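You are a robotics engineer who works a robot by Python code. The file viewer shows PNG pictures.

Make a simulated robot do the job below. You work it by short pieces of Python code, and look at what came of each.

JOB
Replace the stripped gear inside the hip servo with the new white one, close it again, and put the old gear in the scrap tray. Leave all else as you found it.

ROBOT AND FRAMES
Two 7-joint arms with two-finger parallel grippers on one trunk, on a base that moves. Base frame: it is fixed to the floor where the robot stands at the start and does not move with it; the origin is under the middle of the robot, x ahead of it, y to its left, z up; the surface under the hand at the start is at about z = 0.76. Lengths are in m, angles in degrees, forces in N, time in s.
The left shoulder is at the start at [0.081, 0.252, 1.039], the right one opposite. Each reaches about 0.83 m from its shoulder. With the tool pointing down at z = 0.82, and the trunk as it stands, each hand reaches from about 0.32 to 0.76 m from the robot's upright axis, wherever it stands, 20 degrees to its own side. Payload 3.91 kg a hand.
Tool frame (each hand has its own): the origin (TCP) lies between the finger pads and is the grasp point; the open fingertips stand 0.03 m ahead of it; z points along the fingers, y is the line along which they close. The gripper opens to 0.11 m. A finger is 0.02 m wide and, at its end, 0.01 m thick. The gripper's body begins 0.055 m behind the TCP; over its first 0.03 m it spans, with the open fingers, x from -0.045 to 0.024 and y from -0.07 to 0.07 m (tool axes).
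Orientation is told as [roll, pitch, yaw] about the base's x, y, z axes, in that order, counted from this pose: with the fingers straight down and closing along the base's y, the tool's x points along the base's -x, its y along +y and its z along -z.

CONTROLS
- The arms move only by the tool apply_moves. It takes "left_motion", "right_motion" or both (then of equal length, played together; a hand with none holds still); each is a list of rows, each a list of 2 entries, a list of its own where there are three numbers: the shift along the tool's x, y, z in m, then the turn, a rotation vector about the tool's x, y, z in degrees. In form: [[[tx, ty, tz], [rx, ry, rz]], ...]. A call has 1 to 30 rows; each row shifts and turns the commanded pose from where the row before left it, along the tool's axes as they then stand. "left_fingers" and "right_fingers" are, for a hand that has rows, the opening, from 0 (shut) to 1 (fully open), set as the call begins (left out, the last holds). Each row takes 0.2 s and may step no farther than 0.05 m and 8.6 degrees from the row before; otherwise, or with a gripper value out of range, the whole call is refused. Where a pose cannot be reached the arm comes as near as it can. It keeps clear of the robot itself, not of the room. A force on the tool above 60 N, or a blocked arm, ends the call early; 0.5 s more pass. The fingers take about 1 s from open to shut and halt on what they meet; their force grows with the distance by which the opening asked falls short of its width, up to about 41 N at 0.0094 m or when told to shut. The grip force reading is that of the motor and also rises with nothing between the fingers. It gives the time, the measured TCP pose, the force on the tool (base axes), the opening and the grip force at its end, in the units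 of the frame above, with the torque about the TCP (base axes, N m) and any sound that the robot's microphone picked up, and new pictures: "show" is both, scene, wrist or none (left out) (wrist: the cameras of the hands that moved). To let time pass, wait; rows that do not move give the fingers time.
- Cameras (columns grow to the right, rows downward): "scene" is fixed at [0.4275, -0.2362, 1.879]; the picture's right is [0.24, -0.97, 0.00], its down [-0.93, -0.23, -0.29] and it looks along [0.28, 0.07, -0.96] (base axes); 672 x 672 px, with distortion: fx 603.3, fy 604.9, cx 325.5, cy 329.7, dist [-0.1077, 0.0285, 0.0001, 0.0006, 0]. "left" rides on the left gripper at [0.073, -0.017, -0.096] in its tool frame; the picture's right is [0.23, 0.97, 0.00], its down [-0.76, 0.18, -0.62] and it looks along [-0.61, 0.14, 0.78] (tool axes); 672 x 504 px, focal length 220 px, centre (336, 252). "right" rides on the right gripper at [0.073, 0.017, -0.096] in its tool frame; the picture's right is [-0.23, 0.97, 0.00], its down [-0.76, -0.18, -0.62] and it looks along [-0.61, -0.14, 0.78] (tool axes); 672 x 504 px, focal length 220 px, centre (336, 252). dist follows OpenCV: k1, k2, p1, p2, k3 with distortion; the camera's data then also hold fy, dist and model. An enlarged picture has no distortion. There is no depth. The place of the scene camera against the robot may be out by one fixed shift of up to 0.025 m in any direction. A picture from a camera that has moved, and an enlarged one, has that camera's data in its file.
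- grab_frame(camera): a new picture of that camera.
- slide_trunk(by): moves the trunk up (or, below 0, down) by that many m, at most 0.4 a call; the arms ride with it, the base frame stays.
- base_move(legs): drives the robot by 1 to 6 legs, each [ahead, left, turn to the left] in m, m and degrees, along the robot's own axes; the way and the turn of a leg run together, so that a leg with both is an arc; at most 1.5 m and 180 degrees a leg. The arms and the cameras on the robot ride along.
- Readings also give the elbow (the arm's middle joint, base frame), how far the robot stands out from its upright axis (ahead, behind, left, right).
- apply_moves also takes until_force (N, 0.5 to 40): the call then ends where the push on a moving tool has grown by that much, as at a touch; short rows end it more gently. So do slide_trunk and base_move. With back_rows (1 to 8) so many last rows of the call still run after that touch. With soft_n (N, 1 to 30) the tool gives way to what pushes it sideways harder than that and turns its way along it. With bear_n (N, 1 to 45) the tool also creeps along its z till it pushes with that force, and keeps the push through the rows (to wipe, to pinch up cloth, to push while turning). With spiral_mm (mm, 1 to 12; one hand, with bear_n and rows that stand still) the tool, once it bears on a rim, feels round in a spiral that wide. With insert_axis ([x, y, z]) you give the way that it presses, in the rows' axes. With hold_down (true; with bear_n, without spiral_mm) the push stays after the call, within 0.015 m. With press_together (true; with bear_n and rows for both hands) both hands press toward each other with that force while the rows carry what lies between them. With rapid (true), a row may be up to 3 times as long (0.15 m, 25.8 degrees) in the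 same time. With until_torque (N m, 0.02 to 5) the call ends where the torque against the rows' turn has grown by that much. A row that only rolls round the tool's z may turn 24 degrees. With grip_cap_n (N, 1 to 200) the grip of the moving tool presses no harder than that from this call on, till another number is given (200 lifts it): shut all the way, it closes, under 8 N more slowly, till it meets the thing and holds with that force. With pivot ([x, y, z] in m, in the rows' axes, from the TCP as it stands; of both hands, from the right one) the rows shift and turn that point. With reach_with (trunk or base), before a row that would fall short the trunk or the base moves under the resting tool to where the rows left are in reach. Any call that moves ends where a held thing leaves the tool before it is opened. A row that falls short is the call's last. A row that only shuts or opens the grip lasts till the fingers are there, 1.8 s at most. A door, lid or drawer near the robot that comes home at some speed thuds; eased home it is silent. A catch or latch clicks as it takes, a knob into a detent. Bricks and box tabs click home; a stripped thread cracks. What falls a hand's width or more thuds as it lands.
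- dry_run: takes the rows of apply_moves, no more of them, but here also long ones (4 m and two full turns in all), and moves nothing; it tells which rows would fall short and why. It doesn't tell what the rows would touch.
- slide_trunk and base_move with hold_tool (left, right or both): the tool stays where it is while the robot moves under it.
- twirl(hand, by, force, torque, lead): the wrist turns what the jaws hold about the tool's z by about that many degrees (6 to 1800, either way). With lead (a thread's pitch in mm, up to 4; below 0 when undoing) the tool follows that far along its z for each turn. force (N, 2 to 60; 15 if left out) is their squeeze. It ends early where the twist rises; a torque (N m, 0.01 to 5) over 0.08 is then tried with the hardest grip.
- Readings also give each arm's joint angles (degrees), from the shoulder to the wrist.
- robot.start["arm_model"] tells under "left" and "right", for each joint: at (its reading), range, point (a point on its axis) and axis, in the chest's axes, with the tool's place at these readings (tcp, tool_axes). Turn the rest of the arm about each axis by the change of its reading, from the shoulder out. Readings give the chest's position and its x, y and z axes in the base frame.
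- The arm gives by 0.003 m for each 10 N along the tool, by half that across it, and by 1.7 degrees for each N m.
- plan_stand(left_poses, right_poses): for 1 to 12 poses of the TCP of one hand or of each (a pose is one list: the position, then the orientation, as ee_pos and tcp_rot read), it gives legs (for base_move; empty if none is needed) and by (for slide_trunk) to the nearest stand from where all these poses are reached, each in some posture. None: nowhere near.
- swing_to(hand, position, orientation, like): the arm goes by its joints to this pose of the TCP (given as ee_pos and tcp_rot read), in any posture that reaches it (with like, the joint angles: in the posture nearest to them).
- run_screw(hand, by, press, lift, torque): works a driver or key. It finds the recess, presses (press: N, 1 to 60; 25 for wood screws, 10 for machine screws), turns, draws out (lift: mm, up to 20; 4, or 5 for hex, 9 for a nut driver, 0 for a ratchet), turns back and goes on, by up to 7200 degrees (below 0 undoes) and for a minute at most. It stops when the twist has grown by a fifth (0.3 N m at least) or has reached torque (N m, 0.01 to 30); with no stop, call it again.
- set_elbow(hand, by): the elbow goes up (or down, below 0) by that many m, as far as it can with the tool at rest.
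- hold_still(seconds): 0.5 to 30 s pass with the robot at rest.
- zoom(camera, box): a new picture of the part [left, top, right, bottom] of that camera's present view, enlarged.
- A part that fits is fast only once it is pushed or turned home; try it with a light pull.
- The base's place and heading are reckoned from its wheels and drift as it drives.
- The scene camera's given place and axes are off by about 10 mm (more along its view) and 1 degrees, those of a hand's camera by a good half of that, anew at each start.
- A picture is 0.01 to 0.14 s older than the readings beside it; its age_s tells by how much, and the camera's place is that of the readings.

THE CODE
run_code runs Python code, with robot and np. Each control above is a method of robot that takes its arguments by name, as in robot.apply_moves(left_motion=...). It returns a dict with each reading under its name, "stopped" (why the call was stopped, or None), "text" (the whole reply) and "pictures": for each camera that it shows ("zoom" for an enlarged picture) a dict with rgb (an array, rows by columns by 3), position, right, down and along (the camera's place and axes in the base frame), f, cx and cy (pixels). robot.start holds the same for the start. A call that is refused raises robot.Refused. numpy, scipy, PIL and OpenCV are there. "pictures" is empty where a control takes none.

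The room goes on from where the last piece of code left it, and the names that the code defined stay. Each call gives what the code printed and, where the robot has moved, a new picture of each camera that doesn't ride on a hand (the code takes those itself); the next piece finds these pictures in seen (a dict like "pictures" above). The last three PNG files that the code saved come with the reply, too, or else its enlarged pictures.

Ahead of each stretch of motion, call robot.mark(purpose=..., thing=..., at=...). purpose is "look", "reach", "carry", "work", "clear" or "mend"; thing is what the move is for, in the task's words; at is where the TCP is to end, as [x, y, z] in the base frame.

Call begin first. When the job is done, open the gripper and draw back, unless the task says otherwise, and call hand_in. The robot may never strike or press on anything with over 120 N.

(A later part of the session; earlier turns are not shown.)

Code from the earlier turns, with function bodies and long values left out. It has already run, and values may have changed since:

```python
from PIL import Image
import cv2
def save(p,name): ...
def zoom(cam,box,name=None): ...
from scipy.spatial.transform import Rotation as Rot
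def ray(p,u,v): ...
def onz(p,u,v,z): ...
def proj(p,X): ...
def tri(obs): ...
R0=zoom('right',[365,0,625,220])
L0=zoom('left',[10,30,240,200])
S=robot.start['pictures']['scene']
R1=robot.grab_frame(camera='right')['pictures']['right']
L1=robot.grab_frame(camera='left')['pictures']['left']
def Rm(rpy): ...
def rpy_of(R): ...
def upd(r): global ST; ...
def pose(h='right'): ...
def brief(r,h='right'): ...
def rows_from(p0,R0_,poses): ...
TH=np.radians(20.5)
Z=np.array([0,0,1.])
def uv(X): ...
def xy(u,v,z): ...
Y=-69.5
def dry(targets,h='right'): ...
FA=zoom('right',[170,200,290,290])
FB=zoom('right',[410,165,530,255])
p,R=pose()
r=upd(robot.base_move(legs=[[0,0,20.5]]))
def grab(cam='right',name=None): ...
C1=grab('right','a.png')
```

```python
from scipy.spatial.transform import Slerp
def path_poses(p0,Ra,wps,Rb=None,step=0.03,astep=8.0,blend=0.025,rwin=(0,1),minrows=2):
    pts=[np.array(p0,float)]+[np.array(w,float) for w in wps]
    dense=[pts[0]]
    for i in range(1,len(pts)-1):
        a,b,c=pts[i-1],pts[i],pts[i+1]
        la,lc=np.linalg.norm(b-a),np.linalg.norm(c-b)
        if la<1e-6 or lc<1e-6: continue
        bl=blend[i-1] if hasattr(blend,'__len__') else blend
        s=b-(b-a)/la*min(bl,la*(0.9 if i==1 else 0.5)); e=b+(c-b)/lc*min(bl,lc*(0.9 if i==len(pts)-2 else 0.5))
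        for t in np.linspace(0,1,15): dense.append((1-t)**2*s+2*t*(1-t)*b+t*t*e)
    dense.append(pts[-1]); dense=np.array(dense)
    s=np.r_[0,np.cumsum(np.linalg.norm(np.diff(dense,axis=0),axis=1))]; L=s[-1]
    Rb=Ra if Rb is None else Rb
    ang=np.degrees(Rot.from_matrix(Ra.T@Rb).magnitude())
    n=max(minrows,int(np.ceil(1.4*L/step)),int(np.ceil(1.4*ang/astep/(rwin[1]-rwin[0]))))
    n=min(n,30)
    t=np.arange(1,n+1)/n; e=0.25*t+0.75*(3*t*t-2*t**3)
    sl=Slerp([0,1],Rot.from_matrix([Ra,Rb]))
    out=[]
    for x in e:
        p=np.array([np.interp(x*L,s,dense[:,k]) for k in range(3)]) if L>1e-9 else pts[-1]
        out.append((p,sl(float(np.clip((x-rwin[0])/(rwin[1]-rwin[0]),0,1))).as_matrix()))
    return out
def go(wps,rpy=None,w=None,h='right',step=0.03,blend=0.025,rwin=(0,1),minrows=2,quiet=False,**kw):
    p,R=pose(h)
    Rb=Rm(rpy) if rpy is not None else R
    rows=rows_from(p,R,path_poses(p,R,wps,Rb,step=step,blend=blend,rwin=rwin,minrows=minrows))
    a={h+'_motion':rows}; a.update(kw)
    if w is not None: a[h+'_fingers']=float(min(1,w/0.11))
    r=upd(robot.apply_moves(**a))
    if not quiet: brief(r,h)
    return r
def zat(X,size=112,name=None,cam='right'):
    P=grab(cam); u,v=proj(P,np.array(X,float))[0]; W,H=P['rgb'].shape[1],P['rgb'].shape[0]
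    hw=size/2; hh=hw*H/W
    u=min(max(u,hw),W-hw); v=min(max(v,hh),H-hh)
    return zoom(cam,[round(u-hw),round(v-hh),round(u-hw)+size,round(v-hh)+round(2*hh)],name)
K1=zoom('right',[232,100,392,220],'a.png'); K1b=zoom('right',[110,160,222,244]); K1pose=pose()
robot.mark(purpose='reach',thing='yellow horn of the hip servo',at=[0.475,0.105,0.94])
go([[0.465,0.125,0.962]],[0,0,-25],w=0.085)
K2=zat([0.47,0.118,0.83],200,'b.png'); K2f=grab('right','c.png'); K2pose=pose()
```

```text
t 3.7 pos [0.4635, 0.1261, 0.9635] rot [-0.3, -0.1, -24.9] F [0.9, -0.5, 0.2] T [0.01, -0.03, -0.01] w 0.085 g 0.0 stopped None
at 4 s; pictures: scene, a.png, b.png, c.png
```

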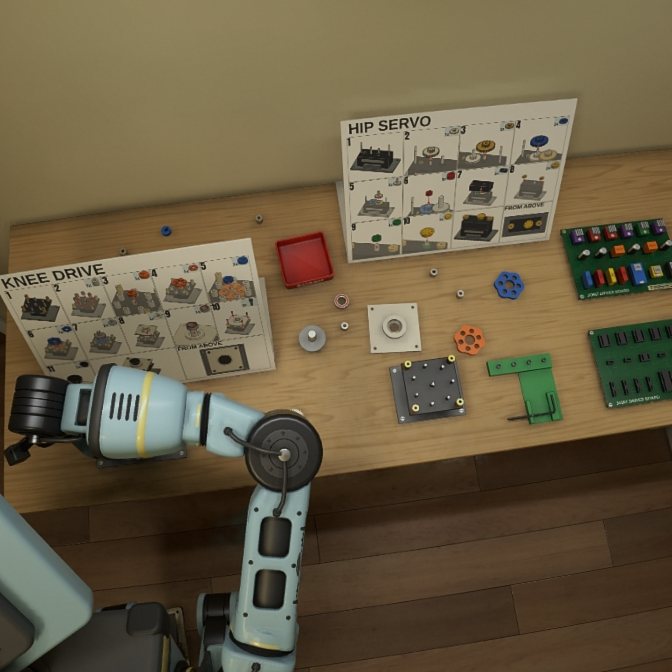

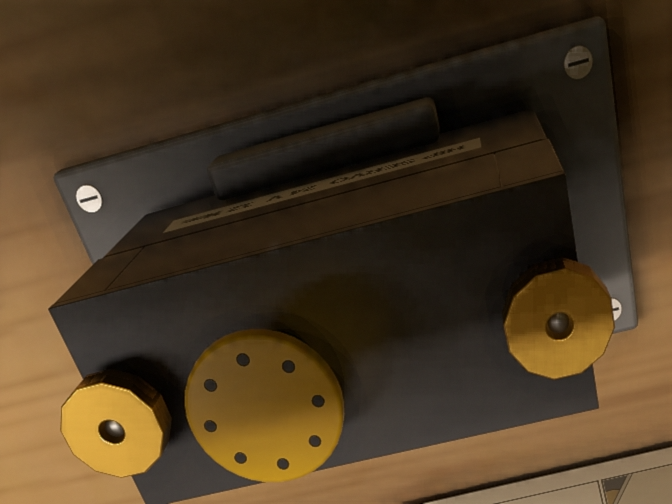

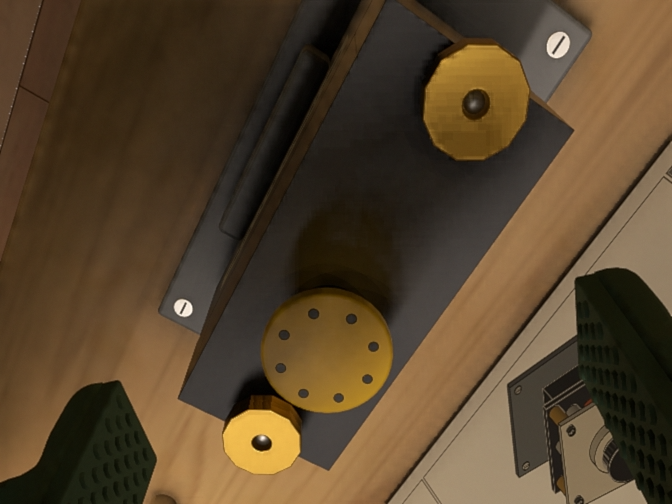

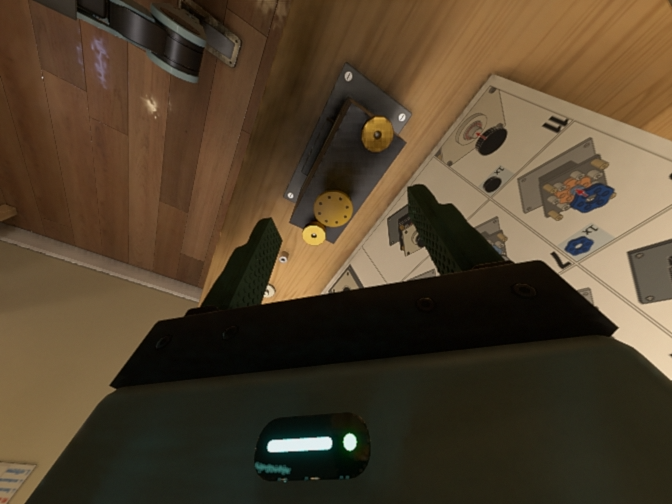

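```python
K2b=zoom('right',[300,55,420,145],'a.png'); K2c=zoom('right',[280,170,392,254]); K2A=zoom('right',[200,200,312,284]); K2B=zoom('right',[380,170,492,254])
p,R=pose(); print(R.T@(np.array(K2['position'])-p), (K1pose[1].T@(np.array(K1['position'])-K1pose[0])))
go([[0.475,0.105,0.94]],[0,0,Y],w=0.056)
K3pose=pose(); K3f=grab('right','c.png')
K3=zat([0.47,0.118,0.85],240,'b.png')
p,R=pose(); print(R.T@(np.array(K3['position'])-p))
```

```text
[ 0.0731  0.0158 -0.097 ] [ 0.0753  0.0168 -0.0979]
t 5.8 pos [0.475, 0.1033, 0.9399] rot [0.1, 0.2, -69.4] F [1.1, 0.3, 0.2] T [0.0, -0.01, 0.01] w 0.0559 g 0.0 stopped None
[ 0.0729  0.0155 -0.0966]
at 6 s; pictures: scene, a.png, c.png, b.png
```

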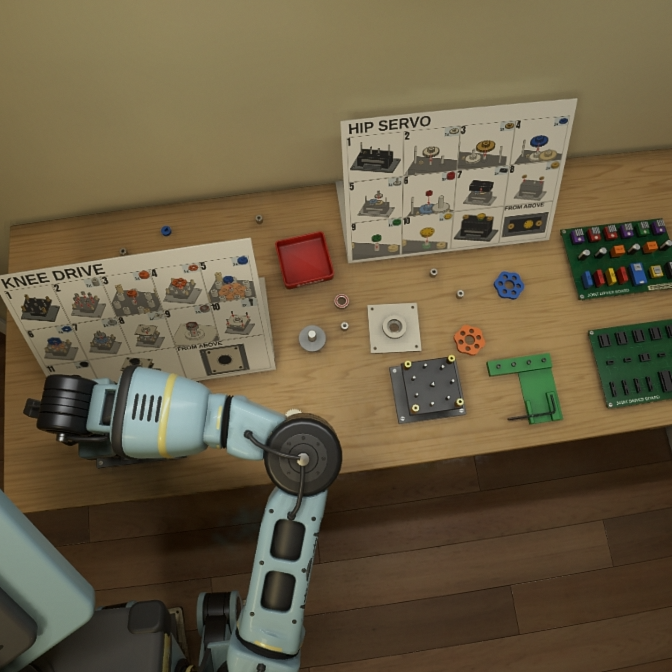

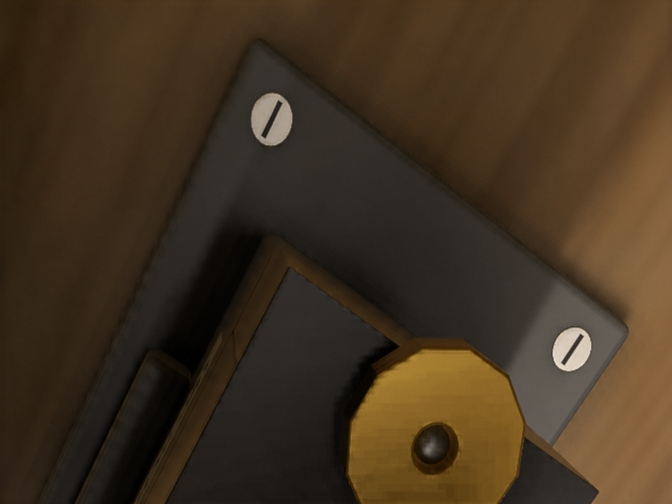

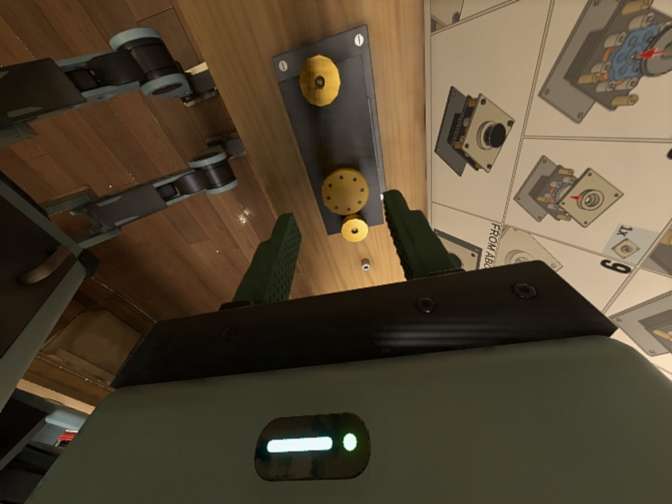

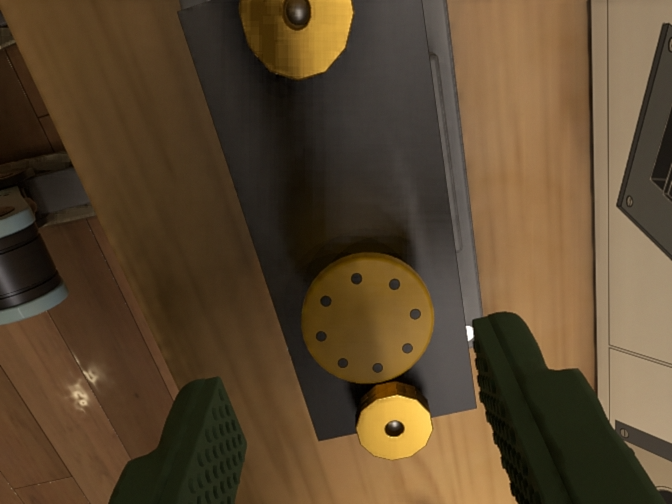

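```python
K3a=zoom('right',[262,20,390,116],'a.png'); K3b=zoom('right',[290,160,402,244],'b.png'); K3c=zoom('right',[270,170,410,275],'c.png')
for n,P in dict(C1=C1,K1=K1,K1b=K1b,K2=K2,K2f=K2f,K2b=K2b,K2B=K2B,K3f=K3f,K3=K3,K3a=K3a,K3c=K3c).items(): print(n,P['position'],P['right'],P['along'],P['age_s'])
print(K1pose,K2pose,K3pose)
r=robot.grab_frame(camera='right'); print(r.keys())
```

```text
C1 [0.3787 0.1348 1.0763] [-0.1378  0.9905 -0.001 ] [ 0.6183  0.0852 -0.7813] 0.039
K1 [0.3787 0.1348 1.0763] [-0.1378  0.9905 -0.001 ] [ 0.6183  0.0852 -0.7813] 0.039
K1b [0.3787 0.1348 1.0763] [-0.1378  0.9905 -0.001 ] [ 0.6183  0.0852 -0.7813] 0.039
K2 [0.4039 0.1717 1.0603] [ 0.6161  0.7877 -0.0053] [ 0.4907 -0.389  -0.7796] 0.047
K2f [0.4039 0.1717 1.0603] [ 0.6161  0.7877 -0.0053] [ 0.4907 -0.389  -0.7796] 0.047
K2b [0.4039 0.1717 1.0603] [ 0.6161  0.7877 -0.0053] [ 0.4907 -0.389  -0.7796] 0.047
K2B [0.4039 0.1717 1.0603] [ 0.6161  0.7877 -0.0053] [ 0.4907 -0.389  -0.7796] 0.047
K3f [0.4638 0.1766 1.0368] [0.9915 0.1297 0.001 ] [ 0.0812 -0.6146 -0.7846] 0.039
K3 [0.4638 0.1766 1.0368] [0.9915 0.1297 0.001 ] [ 0.0812 -0.6146 -0.7846] 0.039
K3a [0.4638 0.1766 1.0368] [0.9915 0.1297 0.001 ] [ 0.0812 -0.6146 -0.7846] 0.039
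K3c [0.4638 0.1766 1.0368] [0.9915 0.1297 0.001 ] [ 0.0812 -0.6146 -0.7846] 0.039
(array([0.4552, 0.1462, 0.9785]), array([[-0.9336, -0.3584,  0.0016],
       [-0.3584,  0.9336,  0.0006],
       [-0.0017,  0.    , -1.    ]])) (array([0.4635, 0.1261, 0.9635]), array([[-0.907 ,  0.421 , -0.0006],
       [ 0.421 ,  0.907 , -0.0055],
       [-0.0017, -0.0052, -1.    ]])) (array([0.475 , 0.1033, 0.9399]), array([[-0.3518,  0.9361,  0.0004],
       [ 0.9361,  0.3518,  0.0039],
       [ 0.0035,  0.0017, -1.    ]]))
dict_keys(['stopped', 'text', 'taken', 'pictures'])
at 6 s; pictures: a.png, b.png, c.png
```

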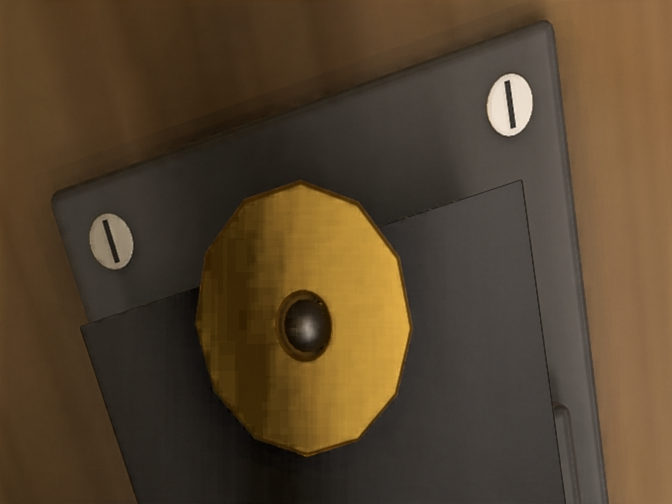

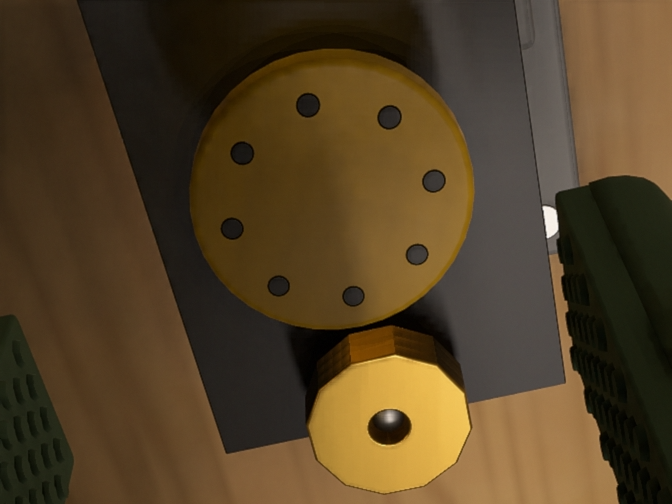

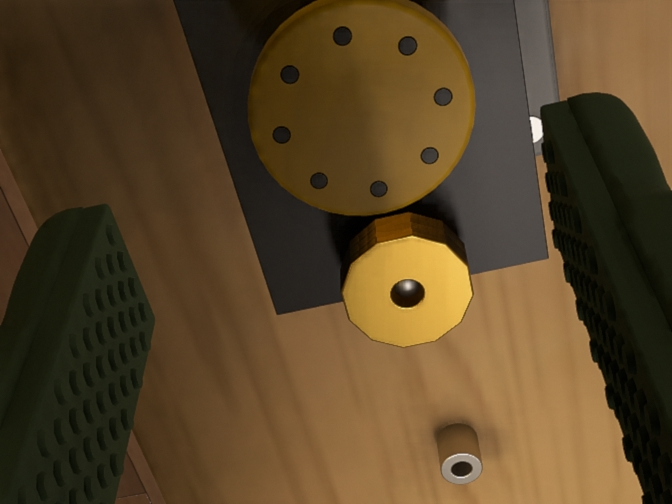

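```python
for i in range(3):
    r=upd(robot.hold_still(seconds=0.5)); brief(r); P=grab(); p,R=pose(); print(P['position'],P['right'],R.T@(np.array(P['position'])-p), r['right_joint angles'], r['chest position'], r['robot x, y, heading'])
K4b=zoom('right',[290,160,402,244],'b.png')
```

```text
t 6.3 pos [0.4751, 0.1045, 0.9393] rot [0.1, 0.2, -69.4] F [-0.1, 0.3, 0.3] T [-0.03, 0.02, -0.03] w 0.0559 g 0.1 stopped None
[0.4635 0.178  1.0359] [0.9915 0.1305 0.0003] [ 0.0732  0.0152 -0.0963] [138.2, 25.4, -90.1, 102.7, -76.3, 92.8, -11.9] [0.0614, 0.0234, 1.0407] [0.0015, 0.0007, 21.2]
t 6.8 pos [0.4751, 0.1045, 0.9393] rot [0.1, 0.2, -69.4] F [-0.4, -0.9, -0.5] T [-0.02, 0.0, -0.01] w 0.0559 g 0.0 stopped None
[0.4634 0.178  1.0359] [0.9914 0.1308 0.0003] [ 0.0733  0.0151 -0.0963] [138.2, 25.3, -90.1, 102.7, -76.3, 92.8, -11.9] [0.0614, 0.0234, 1.0407] [0.0015, 0.0007, 21.2]
t 7.3 pos [0.4751, 0.1045, 0.9393] rot [0.1, 0.2, -69.4] F [-1.1, -0.2, -0.3] T [0.01, 0.01, 0.01] w 0.0559 g 0.0 stopped None
[0.4634 0.178  1.0359] [0.9914 0.1309 0.0003] [ 0.0733  0.0151 -0.0963] [138.2, 25.3, -90.1, 102.7, -76.3, 92.8, -11.9] [0.0614, 0.0234, 1.0407] [0.0015, 0.0007, 21.2]
at 7 s; pictures: scene, b.png
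```

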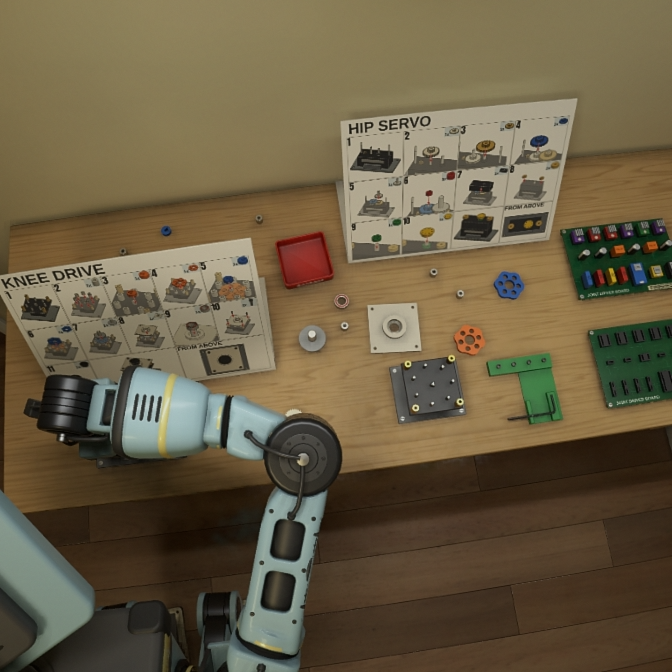

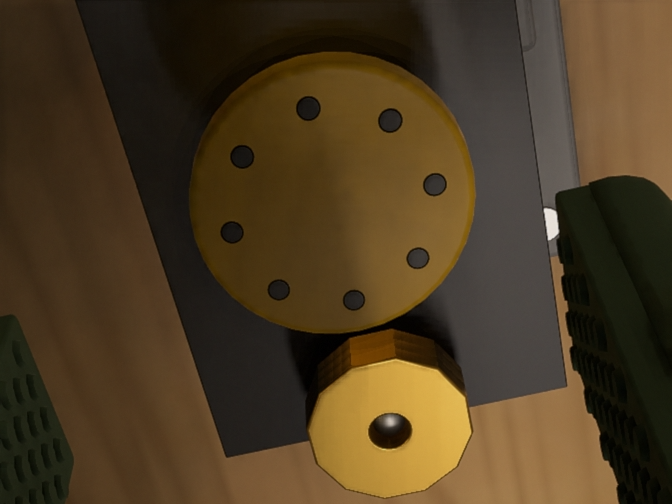

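```python
from scipy import ndimage as ndi
def blob(P,u,v,r=16,dark=True,ch=0):
    im=P['rgb'][...,ch].astype(float); u0,v0=int(u),int(v)
    a=im[max(v0-r,0):v0+r+1,max(u0-r,0):u0+r+1]
    lo,hi=np.percentile(a,5),np.percentile(a,95); m=a<(lo+hi)/2 if dark else a>(lo+hi)/2
    m=ndi.binary_fill_holes(ndi.binary_closing(m,iterations=1) | m); lab,n=ndi.label(m)
    cs=ndi.center_of_mass(m,lab,range(1,n+1)); sz=ndi.sum(m,lab,range(1,n+1))
    k=min(range(n),key=lambda i:np.hypot(cs[i][0]-min(r,v0),cs[i][1]-min(r,u0))-0.02*sz[i])
    return cs[k][1]+max(u0-r,0)+0.5,cs[k][0]+max(v0-r,0)+0.5
H1=[blob(K1,u,v,11) for u,v in [(243,359),(288,366),(318,401),(315,441),(283,464),(240,458),(210,426),(210,385)]]
H2=[blob(K2,u,v,10) for u,v in [(313,314),(351,319),(373,347),(367,379),(339,398),(303,393),(280,368),(284,335)]]
H3=[blob(K3b,u,v,18) for u,v in [(308,105),(389,117),(434,181),(417,254),(353,296),(278,286),(232,229),(242,153)]]
for P,H in((K1,H1),(K2,H2),(K3b,H3)):
    X=np.array([onz(P,u,v,0.8815) for u,v in H]); c=X.mean(0); print(c,np.linalg.norm(X-c,axis=1).mean(),np.degrees(np.arctan2(*(X-c)[:,1::-1].T)).round(0))
def crops(items,name,r=30,s=4,gain=1.0,cols=5):
    T=[]
    for P,u,v in items:
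        im=np.pad(P['rgb'],((r,r),(r,r),(0,0)))[int(v):int(v)+2*r,int(u):int(u)+2*r]
        im=np.clip(255*(im/255.)**(1/gain),0,255).astype(np.uint8)
        im=cv2.resize(im,None,fx=s,fy=s,interpolation=cv2.INTER_CUBIC).copy()
        c=(int((r+u-int(u))*s),int((r+v-int(v))*s)); cv2.drawMarker(im,c,(255,0,0),cv2.MARKER_CROSS,10,1); T.append(im)
    while len(T)%cols: T.append(np.zeros_like(T[0]))
    Image.fromarray(np.vstack([np.hstack(T[i:i+cols]) for i in range(0,len(T),cols)])).save(name)
Image.fromarray(np.hstack([np.clip(255*(P['rgb']/255.)**0.55,0,255).astype(np.uint8) for P in (K2A,K2B)])).save('a.png')
crops([(FA,470,119),(FA,540,248),(FB,105,95),(FB,103,255),(K3c,107,205),(K3c,155,320),(K3c,541,106)],'b.png',gain=1.8,cols=4)
```

```text
[0.4739 0.1084 0.8815] 0.012927821252062526 [-158.  157.  112.   66.   22.  -23.  -69. -114.]
[0.4768 0.1102 0.8815] 0.012964038101996034 [ 157.  112.   67.   21.  -23.  -68. -113. -159.]
[0.4796 0.1103 0.8815] 0.012856140196165853 [ 112.   67.   22.  -24.  -69. -113. -159.  156.]
at 7 s; pictures: a.png, b.png
```

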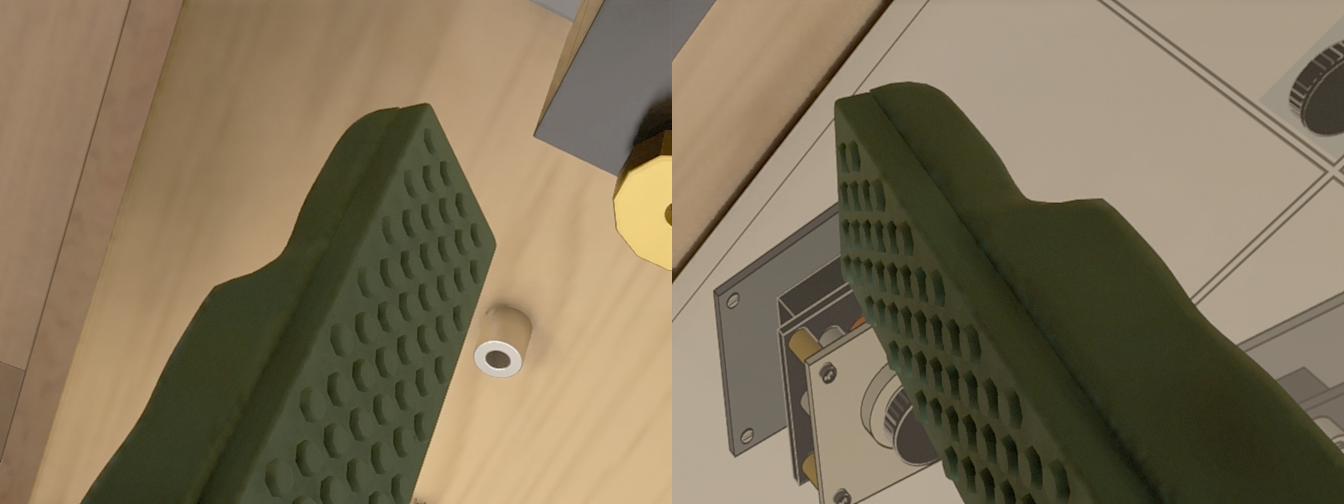

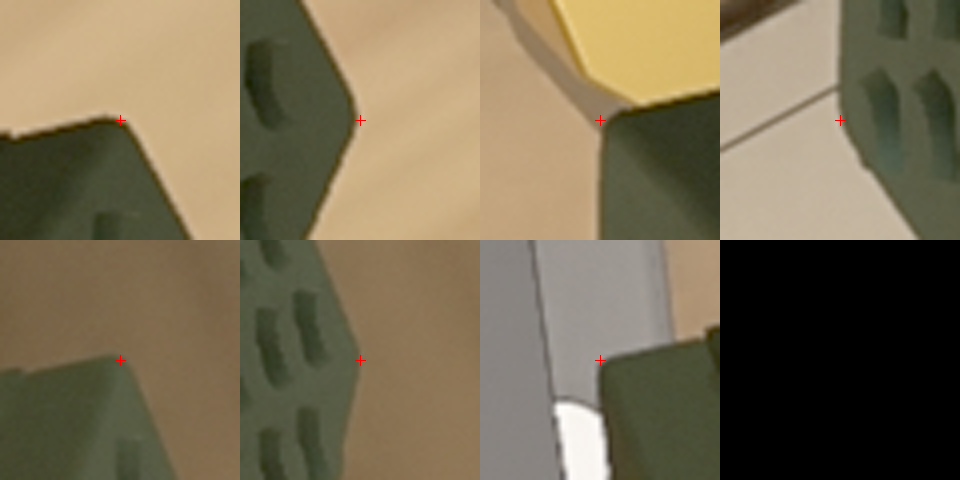

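```python
from scipy.optimize import least_squares
def camR(P): 
    M=np.array([P['right'],P['down'],P['along']]).T; u_,s_,vt=np.linalg.svd(M); return u_@vt
def nrm(P,u,v): return np.array([(u-P['cx'])/P['f'],(v-P['cy'])/P['f']])
S0p=robot.start
Rc0=Rot.from_matrix([Rm(S0p['right_tcp_rot']).T@camR(R0),K1pose[1].T@camR(K1),K2pose[1].T@camR(K2),K3pose[1].T@camR(K3)]).mean().as_matrix()
tc0=np.array([0.073,0.017,-0.096]); print(Rc0.T, Rm(S0p['right_tcp_rot']).T@(R0['position']-np.array(S0p['right_ee_pos'])))
def toolpose_cam(P):
    R=camR(P)@Rc0.T; return np.array(P['position'])-R@tc0,R
views=[]
for P,tp in((K1,K1pose),(K2,K2pose),(K3,K3pose)):
    a=toolpose_cam(P); views.append(((a[0]+tp[0])/2,a[1]))
views.append(toolpose_cam(R0))
obs=[]
def add(i,P,d):
    for k,(u,v) in d.items(): obs.append((i,k,nrm(P,u,v),P['f']))
add(0,K1,dict(sNR=(89,198.5),sNL=(578.5,62.5),lNR=(49,308),lNL=(566,175),lFL=(599,408),nR=(112,431),nL=(559.5,326)))
add(0,K1,{'h%d'%i:H1[i] for i in range(8)})
add(1,K2,dict(sNR=(183.5,307.5),sFL=(558.5,44.5),lNR=(178,398),lFR=(329,470),lFL=(574.5,129),nR=(261.5,442),nL=(476,104)))
add(1,K2b,dict(sNL=(271.5,119.5),sFL=(572,349),lNL=(289,266)))
add(1,K2,{'h%d'%((i+1)%8):H2[i] for i in range(8)})
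add(2,K3a,dict(sNL=(111.5,241),sFL=(509.5,104.5),lNL=(80,326),lFL=(522.5,180),nL=(305,326)))
add(2,K3b,dict(lNR=(226,453),lFR=(565.5,382.5),nR=(389.5,426.5)))
add(2,K3b,{'h%d'%((i+2)%8):H3[i] for i in range(8)})
add(3,R0,dict(sNL=(397,71),sNR=(80.5,295.5),sFR=(133.5,405.5),lNL=(533.5,90),lNR=(160,329),lFL=(534,264),nL=(542,196),nR=(208.5,388)))
fobs=[(FA,470,118,1,-1,.1098),(FA,540,247,-1,-1,.1098),(FB,105,95,1,1,.1098),(FB,103,254,-1,1,.1098),(K2A,429,102,1,-1,.085),(K2A,497,244,-1,-1,.085),(K2B,162,98,1,1,.085),(K3c,107.5,203.5,1,-1,.0559),(K3c,155.5,319,-1,-1,.0559),(K3c,540.5,106,1,1,.0559)]
def model(q):
    cx,cy,th,sa,sb,zs,la,lb,zl,nn,zn,hv,zh,hr,hp=q
    u=np.array([np.cos(th),np.sin(th),0]);v=np.array([-np.sin(th),np.cos(th),0]);c=np.array([cx,cy,0]);M={}
    for n,(a,b) in dict(NL=(-1,1),NR=(-1,-1),FL=(1,1),FR=(1,-1)).items():
        M['s'+n]=c+a*sa*u+b*sb*v+zs*Z; M['l'+n]=c+a*la*u+b*lb*v+zl*Z
    M['nL']=c+nn*v+zn*Z;M['nR']=c-nn*v+zn*Z;M['horn']=c+hv*v+zh*Z
    for i in range(8): a=hp-i*np.pi/4; M['h%d'%i]=M['horn']+hr*np.array([np.cos(a),np.sin(a),0])
    return M
def res(x):
    Rc=Rc0@Rot.from_rotvec(x[:3]).as_matrix(); tc=tc0+x[3:6]; M=model(x[6:21]); fa,fb,fz=x[21:24]; e=[]
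    for i,k,n,f in obs:
        d=x[24+6*i:30+6*i]; p=views[i][0]+d[:3]; R=Rot.from_rotvec(d[3:]).as_matrix()@views[i][1]
        X=Rc.T@(R.T@(M[k]-p)-tc); e+=list((X[:2]/X[2]-n)*f/(1.5 if k[0]=='n' else 0.7))
    for P,u,v,sx,sy,w in fobs:
        X=Rc.T@(np.array([sx*fa,sy*(w/2+fb),fz])-tc); e+=list((X[:2]/X[2]-nrm(P,u,v))*P['f']/1.5)
    for i in range(4):
        d=x[24+6*i:30+6*i]; sg=np.array([.0006]*3+[.002]*3) if i<3 else np.array([.01,.01,.001,.003,.003,.02])
        if i==0: sg[:3]=.001
        e+=list(d/sg)
    e+=list(x[:3]/.012)+list(x[3:6]/.005)+[(fz-.03)/.0005]
    return np.array(e)
x0=np.r_[np.zeros(6),.47,.12,TH,.03,.075,.775,.027,.061,.859,.0545,.871,-.0135,.8815,.013,np.radians(-158),.01,0,.03,np.zeros(24)]
so=least_squares(res,x0,x_scale=1e-3); x=so.x; sd=np.sqrt(np.diag(np.linalg.inv(so.jac.T@so.jac)))
print('rms',np.sqrt(np.mean(so.fun**2)),np.abs(so.fun).max()); print('rot',np.degrees(x[:3]),np.degrees(sd[:3]),'t',x[3:6]*1e3,sd[3:6]*1e3)
print('model',x[6:21],np.degrees(x[8]),sd[6:21]*1e3); print('finger',x[21:24]); print(x[24:].reshape(4,6)*1e3); print(so.fun.round(1))
```

```text
[[-0.2271  0.9739  0.0002]
 [-0.7617 -0.1775 -0.6231]
 [-0.6068 -0.1416  0.7821]] [ 0.074   0.0162 -0.0976]
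rms 0.5225507545275158 2.8720934936149374
rot [ 0.5878 -0.6073  0.3754] [0.1098 0.0882 0.0626] t [-5.2274 -2.1811 -1.0377] [0.4285 0.2541 0.8259]
model [ 0.4736  0.1191  0.3646  0.0361  0.0762  0.7683  0.0279  0.0618  0.8562
  0.0549  0.869  -0.0141  0.8801  0.013  -2.776 ] 20.892278169172062 [0.6147 0.6247 1.8735 0.4146 0.8612 3.1764 0.3094 0.685  2.1774 0.6177
 2.0649 0.1871 1.9227 0.1454 2.713 ]
finger [0.0096 0.0009 0.03  ]
[[-0.3476 -0.5033  0.4625  0.3014  0.6319  0.3621]
 [ 0.1188 -0.2562 -0.2548  0.53    0.5189 -0.7988]
 [ 0.0018  0.4247  0.3232 -0.2705  0.9146  0.2394]
 [ 1.2575  3.5224 -0.6525 -0.6212 -1.5758  8.8972]]
[ 0.2 -0.5  0.3  0.2 -0.2  0.1 -0.9 -1.2 -0.2  0.8  0.4  0.1  0.2  0.1
  0.3  0.2  0.2  0.   0.   0.2 -0.1  0.1 -0.1  0.1  0.  -0.1 -0.   0.2
  0.2 -0.1  0.   0.5 -0.4  0.2 -0.2  0.3  0.2  0.7 -0.4  1.4  0.4  0.2
 -0.1 -0.1  0.4 -0.7 -0.  -0.3 -0.1  0.4  0.1 -0.2 -0.1 -0.4 -0.1 -0.4
 -0.  -0.2  0.1 -0.3  0.1 -0.1  0.2 -0.2 -0.1 -0.3 -0.4  0.   0.5  0.3
  0.5  0.1 -0.6 -0.4 -0.5 -0.7 -0.6  0.2 -0.1 -0.5 -0.4 -0.6  0.2 -0.
  0.1 -0.   0.1  0.1 -0.   0.2  0.3  0.1  0.1  0.3  0.1  0.2  0.2  0.1
  0.4  1.8  0.1 -1.   0.3 -0.   1.2  0.2 -1.5  0.8 -1.2 -2.9  0.2  1.3
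  1.1  0.5  0.5 -0.1  0.2 -0.5 -0.1 -1.2 -0.2  0.6 -0.2  0.5 -0.4 -0.2
  0.5  0.7  0.1 -0.  -0.3  0.4 -0.2 -0.1 -0.3 -0.5  0.5  0.2  0.3  0.2
  0.2 -0.4 -0.4  0.3  0.3 -0.4  0.   0.7  0.5 -0.1  0.5  0.1  0.1  0.4
 -0.7 -0.2 -0.5  0.4  0.9 -0.9  0.5 -1.  -0.4 -0.2  0. ]
at 7 s; pictures: none, as the robot has not moved
```

```python
Rc=Rc0@Rot.from_rotvec(x[:3]).as_matrix(); tc=tc0+x[3:6]; Q=x[6:21].copy(); M=model(Q)
TH=Q[2]; U=np.array([np.cos(TH),np.sin(TH),0]); V=np.array([-np.sin(TH),np.cos(TH),0]); Y=np.degrees(TH)-90
CEN=np.array([Q[0],Q[1],0])
def withpose(P,p,R):
    W=R@Rc; D=dict(P); D.update(position=p+R@tc,right=W[:,0],down=W[:,1],along=W[:,2]); return D
def cw(P): return withpose(P,*toolpose_cam(P))
def ct(P): return withpose(P,np.zeros(3),np.eye(3))
def pnp_cam(P,d):
    R=camR(P);p=np.array(P['position'])
    def f(y):
        W=Rot.from_rotvec(y[3:]).as_matrix()@R; e=[]
        for k,(u,v) in d.items():
            X=W.T@(M[k]-p-y[:3]); e+=list((X[:2]/X[2]-nrm(P,u,v))*P['f'])
        return np.array(e)
    s=least_squares(f,np.zeros(6),x_scale=1e-3); W=Rot.from_rotvec(s.x[3:]).as_matrix()@R; print('pnp',s.fun.round(1),s.x)
    D=dict(P); D.update(position=p+s.x[:3],right=W[:,0],down=W[:,1],along=W[:,2]); return D
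def circ(c,r,n=72): a=np.linspace(0,2*np.pi,n+1); return np.array(c)+r*np.stack([np.cos(a),np.sin(a),0*a],1)
def over(P,curves,name,box=None,s=2,gain=1.0):
    im=np.clip(255*(P['rgb']/255.)**(1/gain),0,255).astype(np.uint8); x0,y0=0,0
    if box: x0,y0,x1,y1=box; im=im[y0:y1,x0:x1]
    im=cv2.resize(im,None,fx=s,fy=s,interpolation=cv2.INTER_CUBIC).copy()
    cols=[(255,0,0),(0,255,255),(255,0,255),(0,255,0),(255,255,255),(0,100,255)]
    for i,C in enumerate(curves):
        q=(proj(P,C)-[x0,y0])*s-0.5
        if len(q)==1: cv2.drawMarker(im,tuple(int(round(t)) for t in q[0]),cols[i%6],cv2.MARKER_CROSS,14,1)
        else:
            for t in q: cv2.circle(im,(int(round(t[0])),int(round(t[1]))),1,cols[i%6],-1)
    Image.fromarray(im).save(name)
L0c=pnp_cam(L0,dict(sNL=(533,138),sNR=(214,191),sFL=(608.5,319.5),lNL=(380,175),lNR=(51,229),lFL=(474,349),lFR=(187,391),nL=(388,277),nR=(106,320)))
hc=M['horn']
over(L0c,[circ(hc,.0175),circ(hc-.004*Z,.0175),circ(hc-.012*Z,.013),circ([hc[0],hc[1],.8562],.010),circ(M['nL'],.013),circ(M['nL']-.012*Z,.013)],'a.png',box=(40,200,480,400),s=3,gain=1.6)
over(L0c,[],'b.png',box=(40,200,480,400),s=3,gain=1.6)
over(cw(K3b),[circ(hc,.0175),circ(M['nR'],.012)],'c.png',s=1)
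print(M['horn'],M['nL'],M['nR'],Y)
```

```text
pnp [ 0.4  0.5 -0.   0.2 -0.3 -0.5 -1.3 -0.2 -0.  -0.4  0.1  0.4 -0.1 -0.2
  1.1 -0.1  0.1  0.2] [-0.0043  0.0036  0.0113  0.0176  0.0054  0.0121]
[0.4786 0.1059 0.8801] [0.454  0.1704 0.869 ] [0.4931 0.0678 0.869 ] -69.10772183082794
at 7 s; pictures: a.png, b.png, c.png
```

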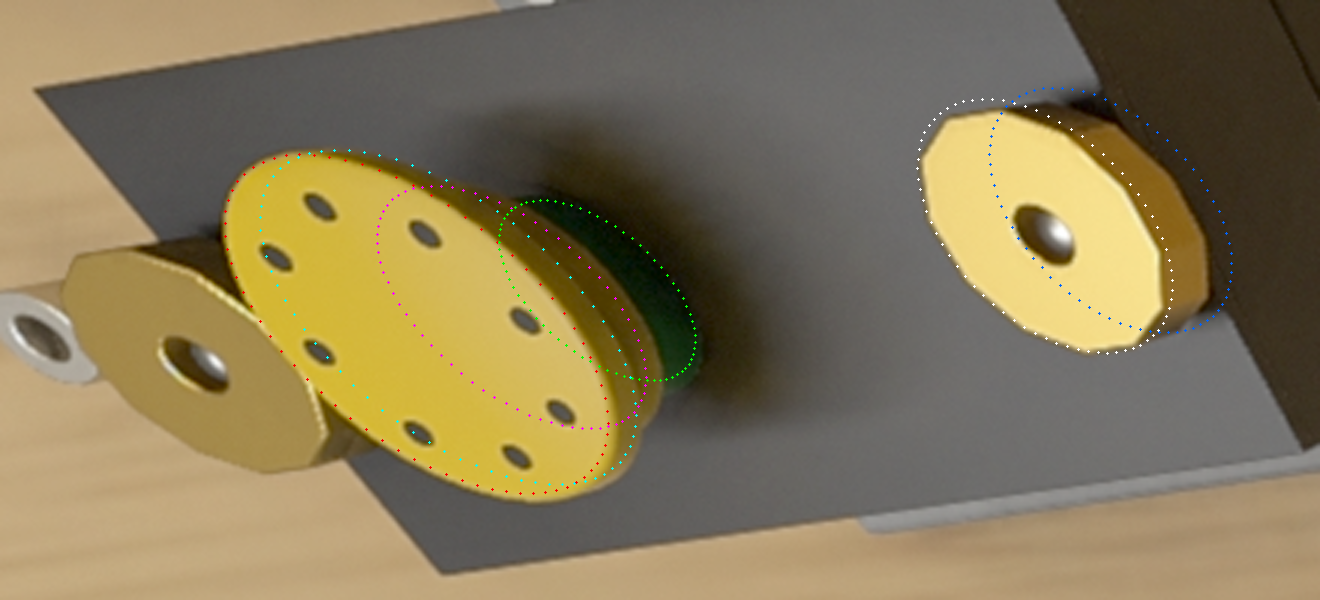

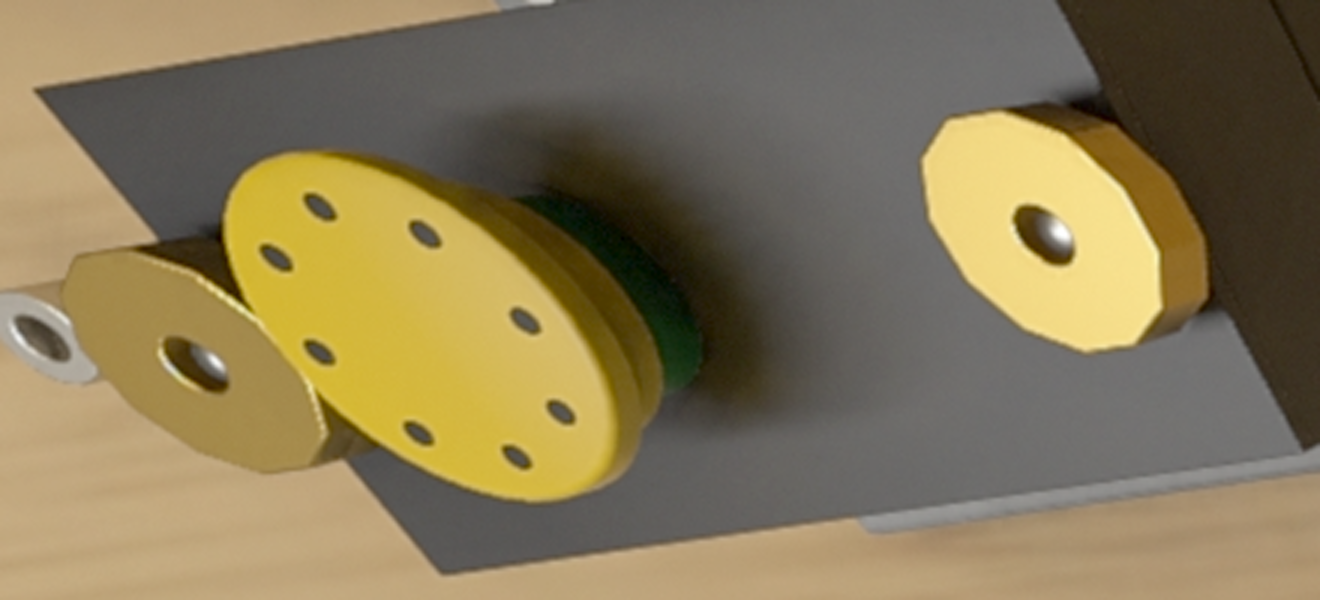

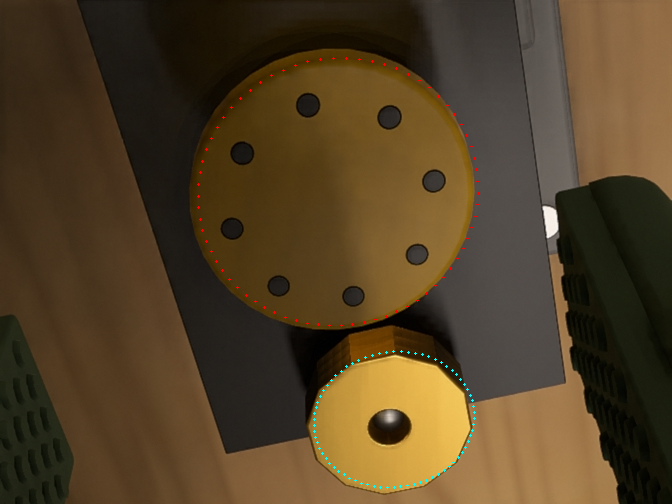

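```python
def vis_pos(obs,R,p0,free_yaw=False):
    def f(y):
        Rr=Rot.from_rotvec([0,0,y[3]]).as_matrix()@R; e=[]
        for P,X,u,v in obs:
            c=Rc.T@(Rr.T@(np.array(X)-p0-y[:3])-tc); e+=list((c[:2]/c[2]-nrm(P,u,v))*P['f'])
        return np.array(e+[y[3]/(0.05 if free_yaw else 1e-5)])
    s=least_squares(f,np.zeros(4),x_scale=1e-3); return p0+s.x[:3],np.degrees(s.x[3]),np.abs(s.fun).max()
H4=[blob(K4b,u,v+3,18) for u,v in H3]
p,R=pose(); pv=vis_pos([(K4b,M['h%d'%((i+2)%8)],*H4[i]) for i in range(8)],R,p); print(pv,p,toolpose_cam(K4b)[0],rpy_of(toolpose_cam(K4b)[1]))
CMD=[pv[0].copy(),Rm([0.05,0.1,-69.4])]
LOG=[]
def go(wps,rpy=None,w=None,step=0.03,blend=0.025,rwin=(0,1),minrows=2,still=0,pre=0,quiet=False,**kw):
    p,R=CMD
    Rb=Rm(rpy) if rpy is not None else R
    ps=[(p,R)]*pre+path_poses(p,R,wps,Rb,step=step,blend=blend,rwin=rwin,minrows=minrows); ps+=[ps[-1]]*still
    a={'right_motion':rows_from(p,R,ps)}; a.update(kw)
    if w is not None: a['right_fingers']=float(min(1,w/0.11))
    r=upd(robot.apply_moves(**a))
    if r['stopped']: CMD[0]=np.array(r['right_ee_pos']); CMD[1]=Rm(r['right_tcp_rot'])
    else: CMD[0],CMD[1]=ps[-1][0].copy(),Rb
    LOG.append((CMD[0].copy(),rpy_of(CMD[1]),r['right_ee_pos'],r['right_tcp_rot']))
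    if not quiet:
        brief(r); print('   read-cmd mm',((np.array(r['right_ee_pos'])-CMD[0])*1e3).round(1),extra(r))
    return r
STD=set(robot.start.keys())
def extra(r): return {k:v for k,v in r.items() if k not in STD}
ZERO=[[0,0,0],[0,0,0]]
def grip(w,n=1,**kw):
    r=upd(robot.apply_moves(right_motion=[ZERO]*n,right_fingers=float(w/0.11),**kw)); brief(r); print('   read-cmd mm',((np.array(r['right_ee_pos'])-CMD[0])*1e3).round(1),extra(r)); return r
OR=[0,0,Y]
G={}
G['horn']=np.array([hc[0],hc[1],0.901])
robot.mark(purpose='reach',thing='yellow horn of the hip servo',at=list(G['horn']))
r=go([G['horn']],OR,step=0.015,still=1); print(r['text'])
HB=[288,186,400,270]
P=zoom('right',HB,'a.png'); grab('right','b.png')
over(ct(P),[circ([0,0,0.901-0.8801],.018),circ([0,0,0.901-0.8801],.013,8)],'c.png',s=1.5)
```

```text
(array([0.4743, 0.1034, 0.9394]), np.float64(3.1726464203462295e-08), np.float64(0.11172096976991223)) [0.4751 0.1045 0.9393] [0.4732 0.1041 0.9396] [  0.0827   0.2292 -69.3543]
t 8.4 pos [0.4791, 0.1055, 0.902] rot [0.1, 0.2, -69.4] F [-1.0, -0.5, 0.2] T [-0.01, 0.0, -0.02] w 0.0559 g 0.0 stopped None
   read-cmd mm [ 0.5 -0.4  1. ] {"right joints allow a turn about the tool's z of": [200.0, -160.0]}
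time: 8.4
left_ee_pos: [0.2868, 0.4998, 1.0262]
left_tcp_rot: [0.0, 0.0, 21.1]
left_wrist_force: [0.0, -0.2, -0.2]
left_ft_torque: [0.01, 0.01, -0.01]
left_grip_width: 0.11
left_grasp_force: 0.0
left_joint angles: [134.9, 65.9, -72.1, 108.7, 104.6, -114.8, 46.8]
left_elbow: [0.0257, 0.5909, 1.0798]
right_ee_pos: [0.4791, 0.1055, 0.902]
right_tcp_rot: [0.1, 0.2, -69.4]
right_wrist_force: [-1.0, -0.5, 0.2]
right_ft_torque: [-0.01, 0.0, -0.02]
right_grip_width: 0.0559
right_grasp_force: 0.0
right_joint angles: [133.3, 25.4, -92.7, 103.3, -81.2, 89.2, -11.9]
right_elbow: [0.4989, -0.2038, 1.09]
right joints allow a turn about the tool's z of: [200.0, -160.0]
trunk travel left (down, up): [-0.298, 0.216]
robot x, y, heading: [0.0015, 0.0007, 21.2]
stands out: [0.541, 0.316, 0.617, 0.427]
chest position: [0.0602, 0.0237, 1.0497]
chest axes: [[0.7773, 0.2991, -0.5535], [-0.3591, 0.9333, 0.0], [0.5166, 0.1988, 0.8328]]
at 8 s; pictures: scene, a.png, b.png, c.png
```

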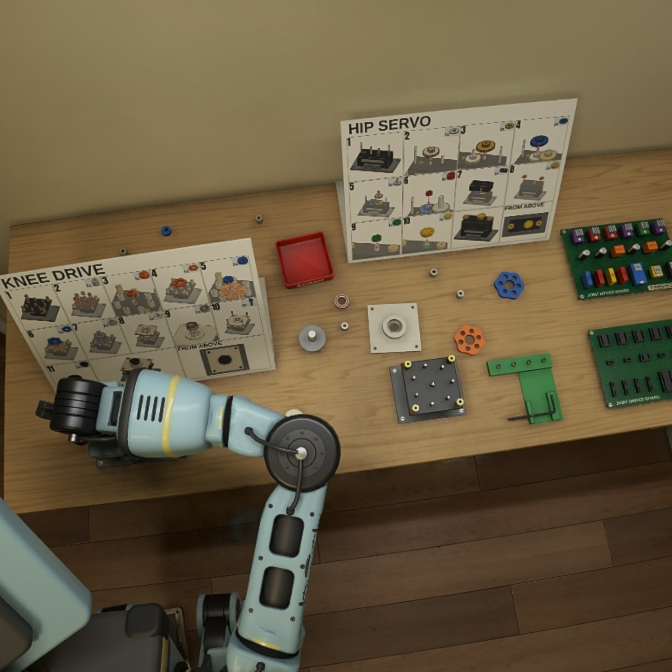

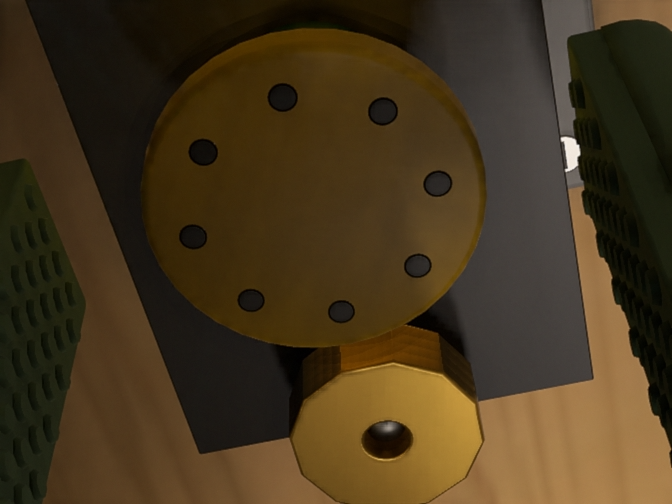

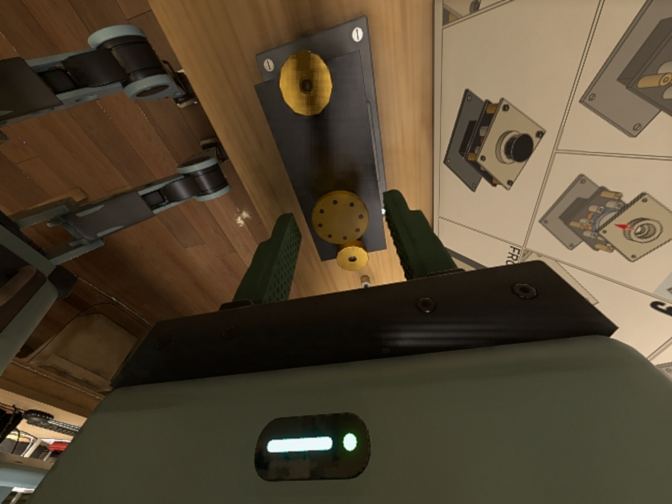

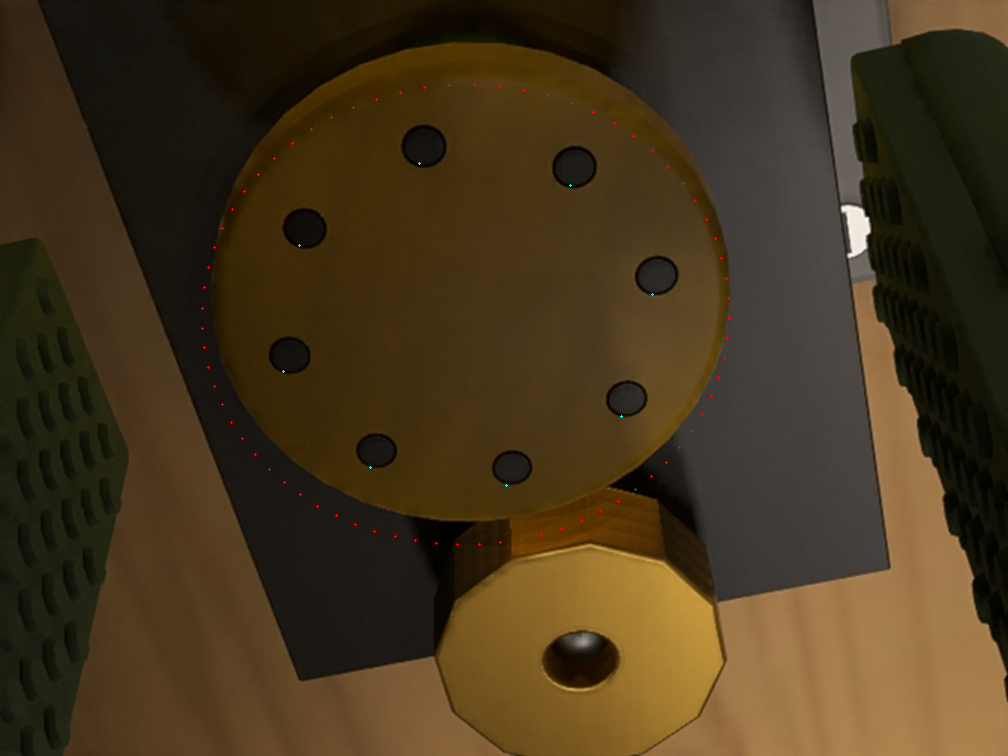

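```python
def horn_tool(P,guess):
    H=[blob(P,u,v,22) for u,v in guess]
    def f(y):
        R=Rot.from_rotvec(y[3:6]).as_matrix(); e=[]
        for i,(u,v) in enumerate(H):
            a=i*np.pi/4; X=y[:3]+R@(0.013*np.array([np.cos(a),np.sin(a),0])); c=Rc.T@(X-tc); e+=list((c[:2]/c[2]-nrm(P,u,v))*P['f'])
        return np.array(e)
    s=least_squares(f,[0,0,.02,0,0,0],x_scale=1e-3); print('horn in tool mm',(s.x[:3]*1e3).round(2),'rot',np.degrees(s.x[3:]).round(2),'res',np.abs(s.fun).max().round(2)); return s.x,H
hx,HH=horn_tool(P,[(283,97),(383,111),(438,183),(417,265),(341,311),(251,300),(193,236),(203,152)])
PL=zoom('right',[245,10,385,115],'a.png')
ob=[(P,M['h%d'%((i+2)%8)],*HH[i]) for i in range(8)]+[(P,M['lNR'],200.5,453.5),(P,M['lFR'],593,379)]
print(vis_pos(ob,CMD[1],CMD[0],True),CMD[0],toolpose_cam(P)[0])
```

```text
horn in tool mm [ 0.43  0.47 22.35] rot [ 0.04 -0.01 -0.32] res 0.14
(array([0.4783, 0.1051, 0.902 ]), np.float64(-0.32179880983130443), np.float64(1.7182487102740005)) [0.4786 0.1059 0.901 ] [0.4773 0.1052 0.902 ]
at 8 s; pictures: a.png
```

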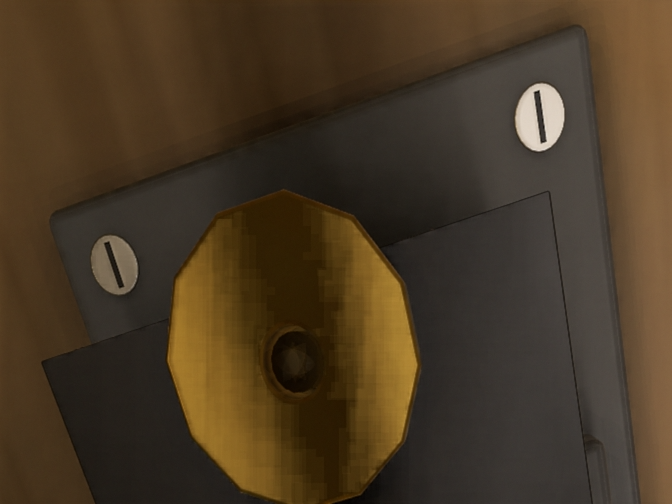

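```python
robot.mark(purpose='work',thing='yellow horn of the hip servo',at=list(G['horn']+0.03*Z))
r=grip(0.0)
REF={}
def snap(tag=None,show=True):
    A=zoom('right',HB,'a.png' if show else None); B=zoom('right',[235,0,395,120],'b.png' if show else None); C=zoom('right',[250,110,430,245],'c.png' if show else None)
    d=dict(A=A,B=B,C=C,cmd=(CMD[0].copy(),CMD[1].copy()),read=pose())
    if tag: REF[tag]=d
    return d
d=snap('horn_on',False); horn_tool(d['A'],HH)
r=go([G['horn']+0.028*Z],step=0.004,still=1)
d=snap('horn_up'); horn_tool(d['A'],HH)
```

```text
t 9.2 pos [0.4791, 0.1054, 0.902] rot [0.1, 0.2, -69.4] F [0.4, 0.4, 0.4] T [-0.01, 0.02, -0.03] w 0.0347 g 41.1 stopped None
   read-cmd mm [ 0.5 -0.5  1. ] {'left_mean force': [0.05, -0.13, 0.06], 'right_mean force': [-0.08, 0.1, 0.0], "right joints allow a turn about the tool's z of": [200.0, -160.0]}
horn in tool mm [ 0.51 -0.02 22.16] rot [-0.49  0.05 -0.29] res 0.07
t 11.6 pos [0.4796, 0.1062, 0.9282] rot [0.1, 0.2, -69.4] F [-0.4, -0.3, 0.7] T [-0.01, -0.01, -0.01] w 0.0347 g 41.1 stopped None
   read-cmd mm [ 1.   0.3 -0.8] {"right joints allow a turn about the tool's z of": [200.0, -160.0], 'heard': 'pop'}
horn in tool mm [ 0.49 -0.03 22.19] rot [-0.5  -0.   -0.29] res 0.11
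at 12 s; pictures: scene, a.png, b.png, c.png
```

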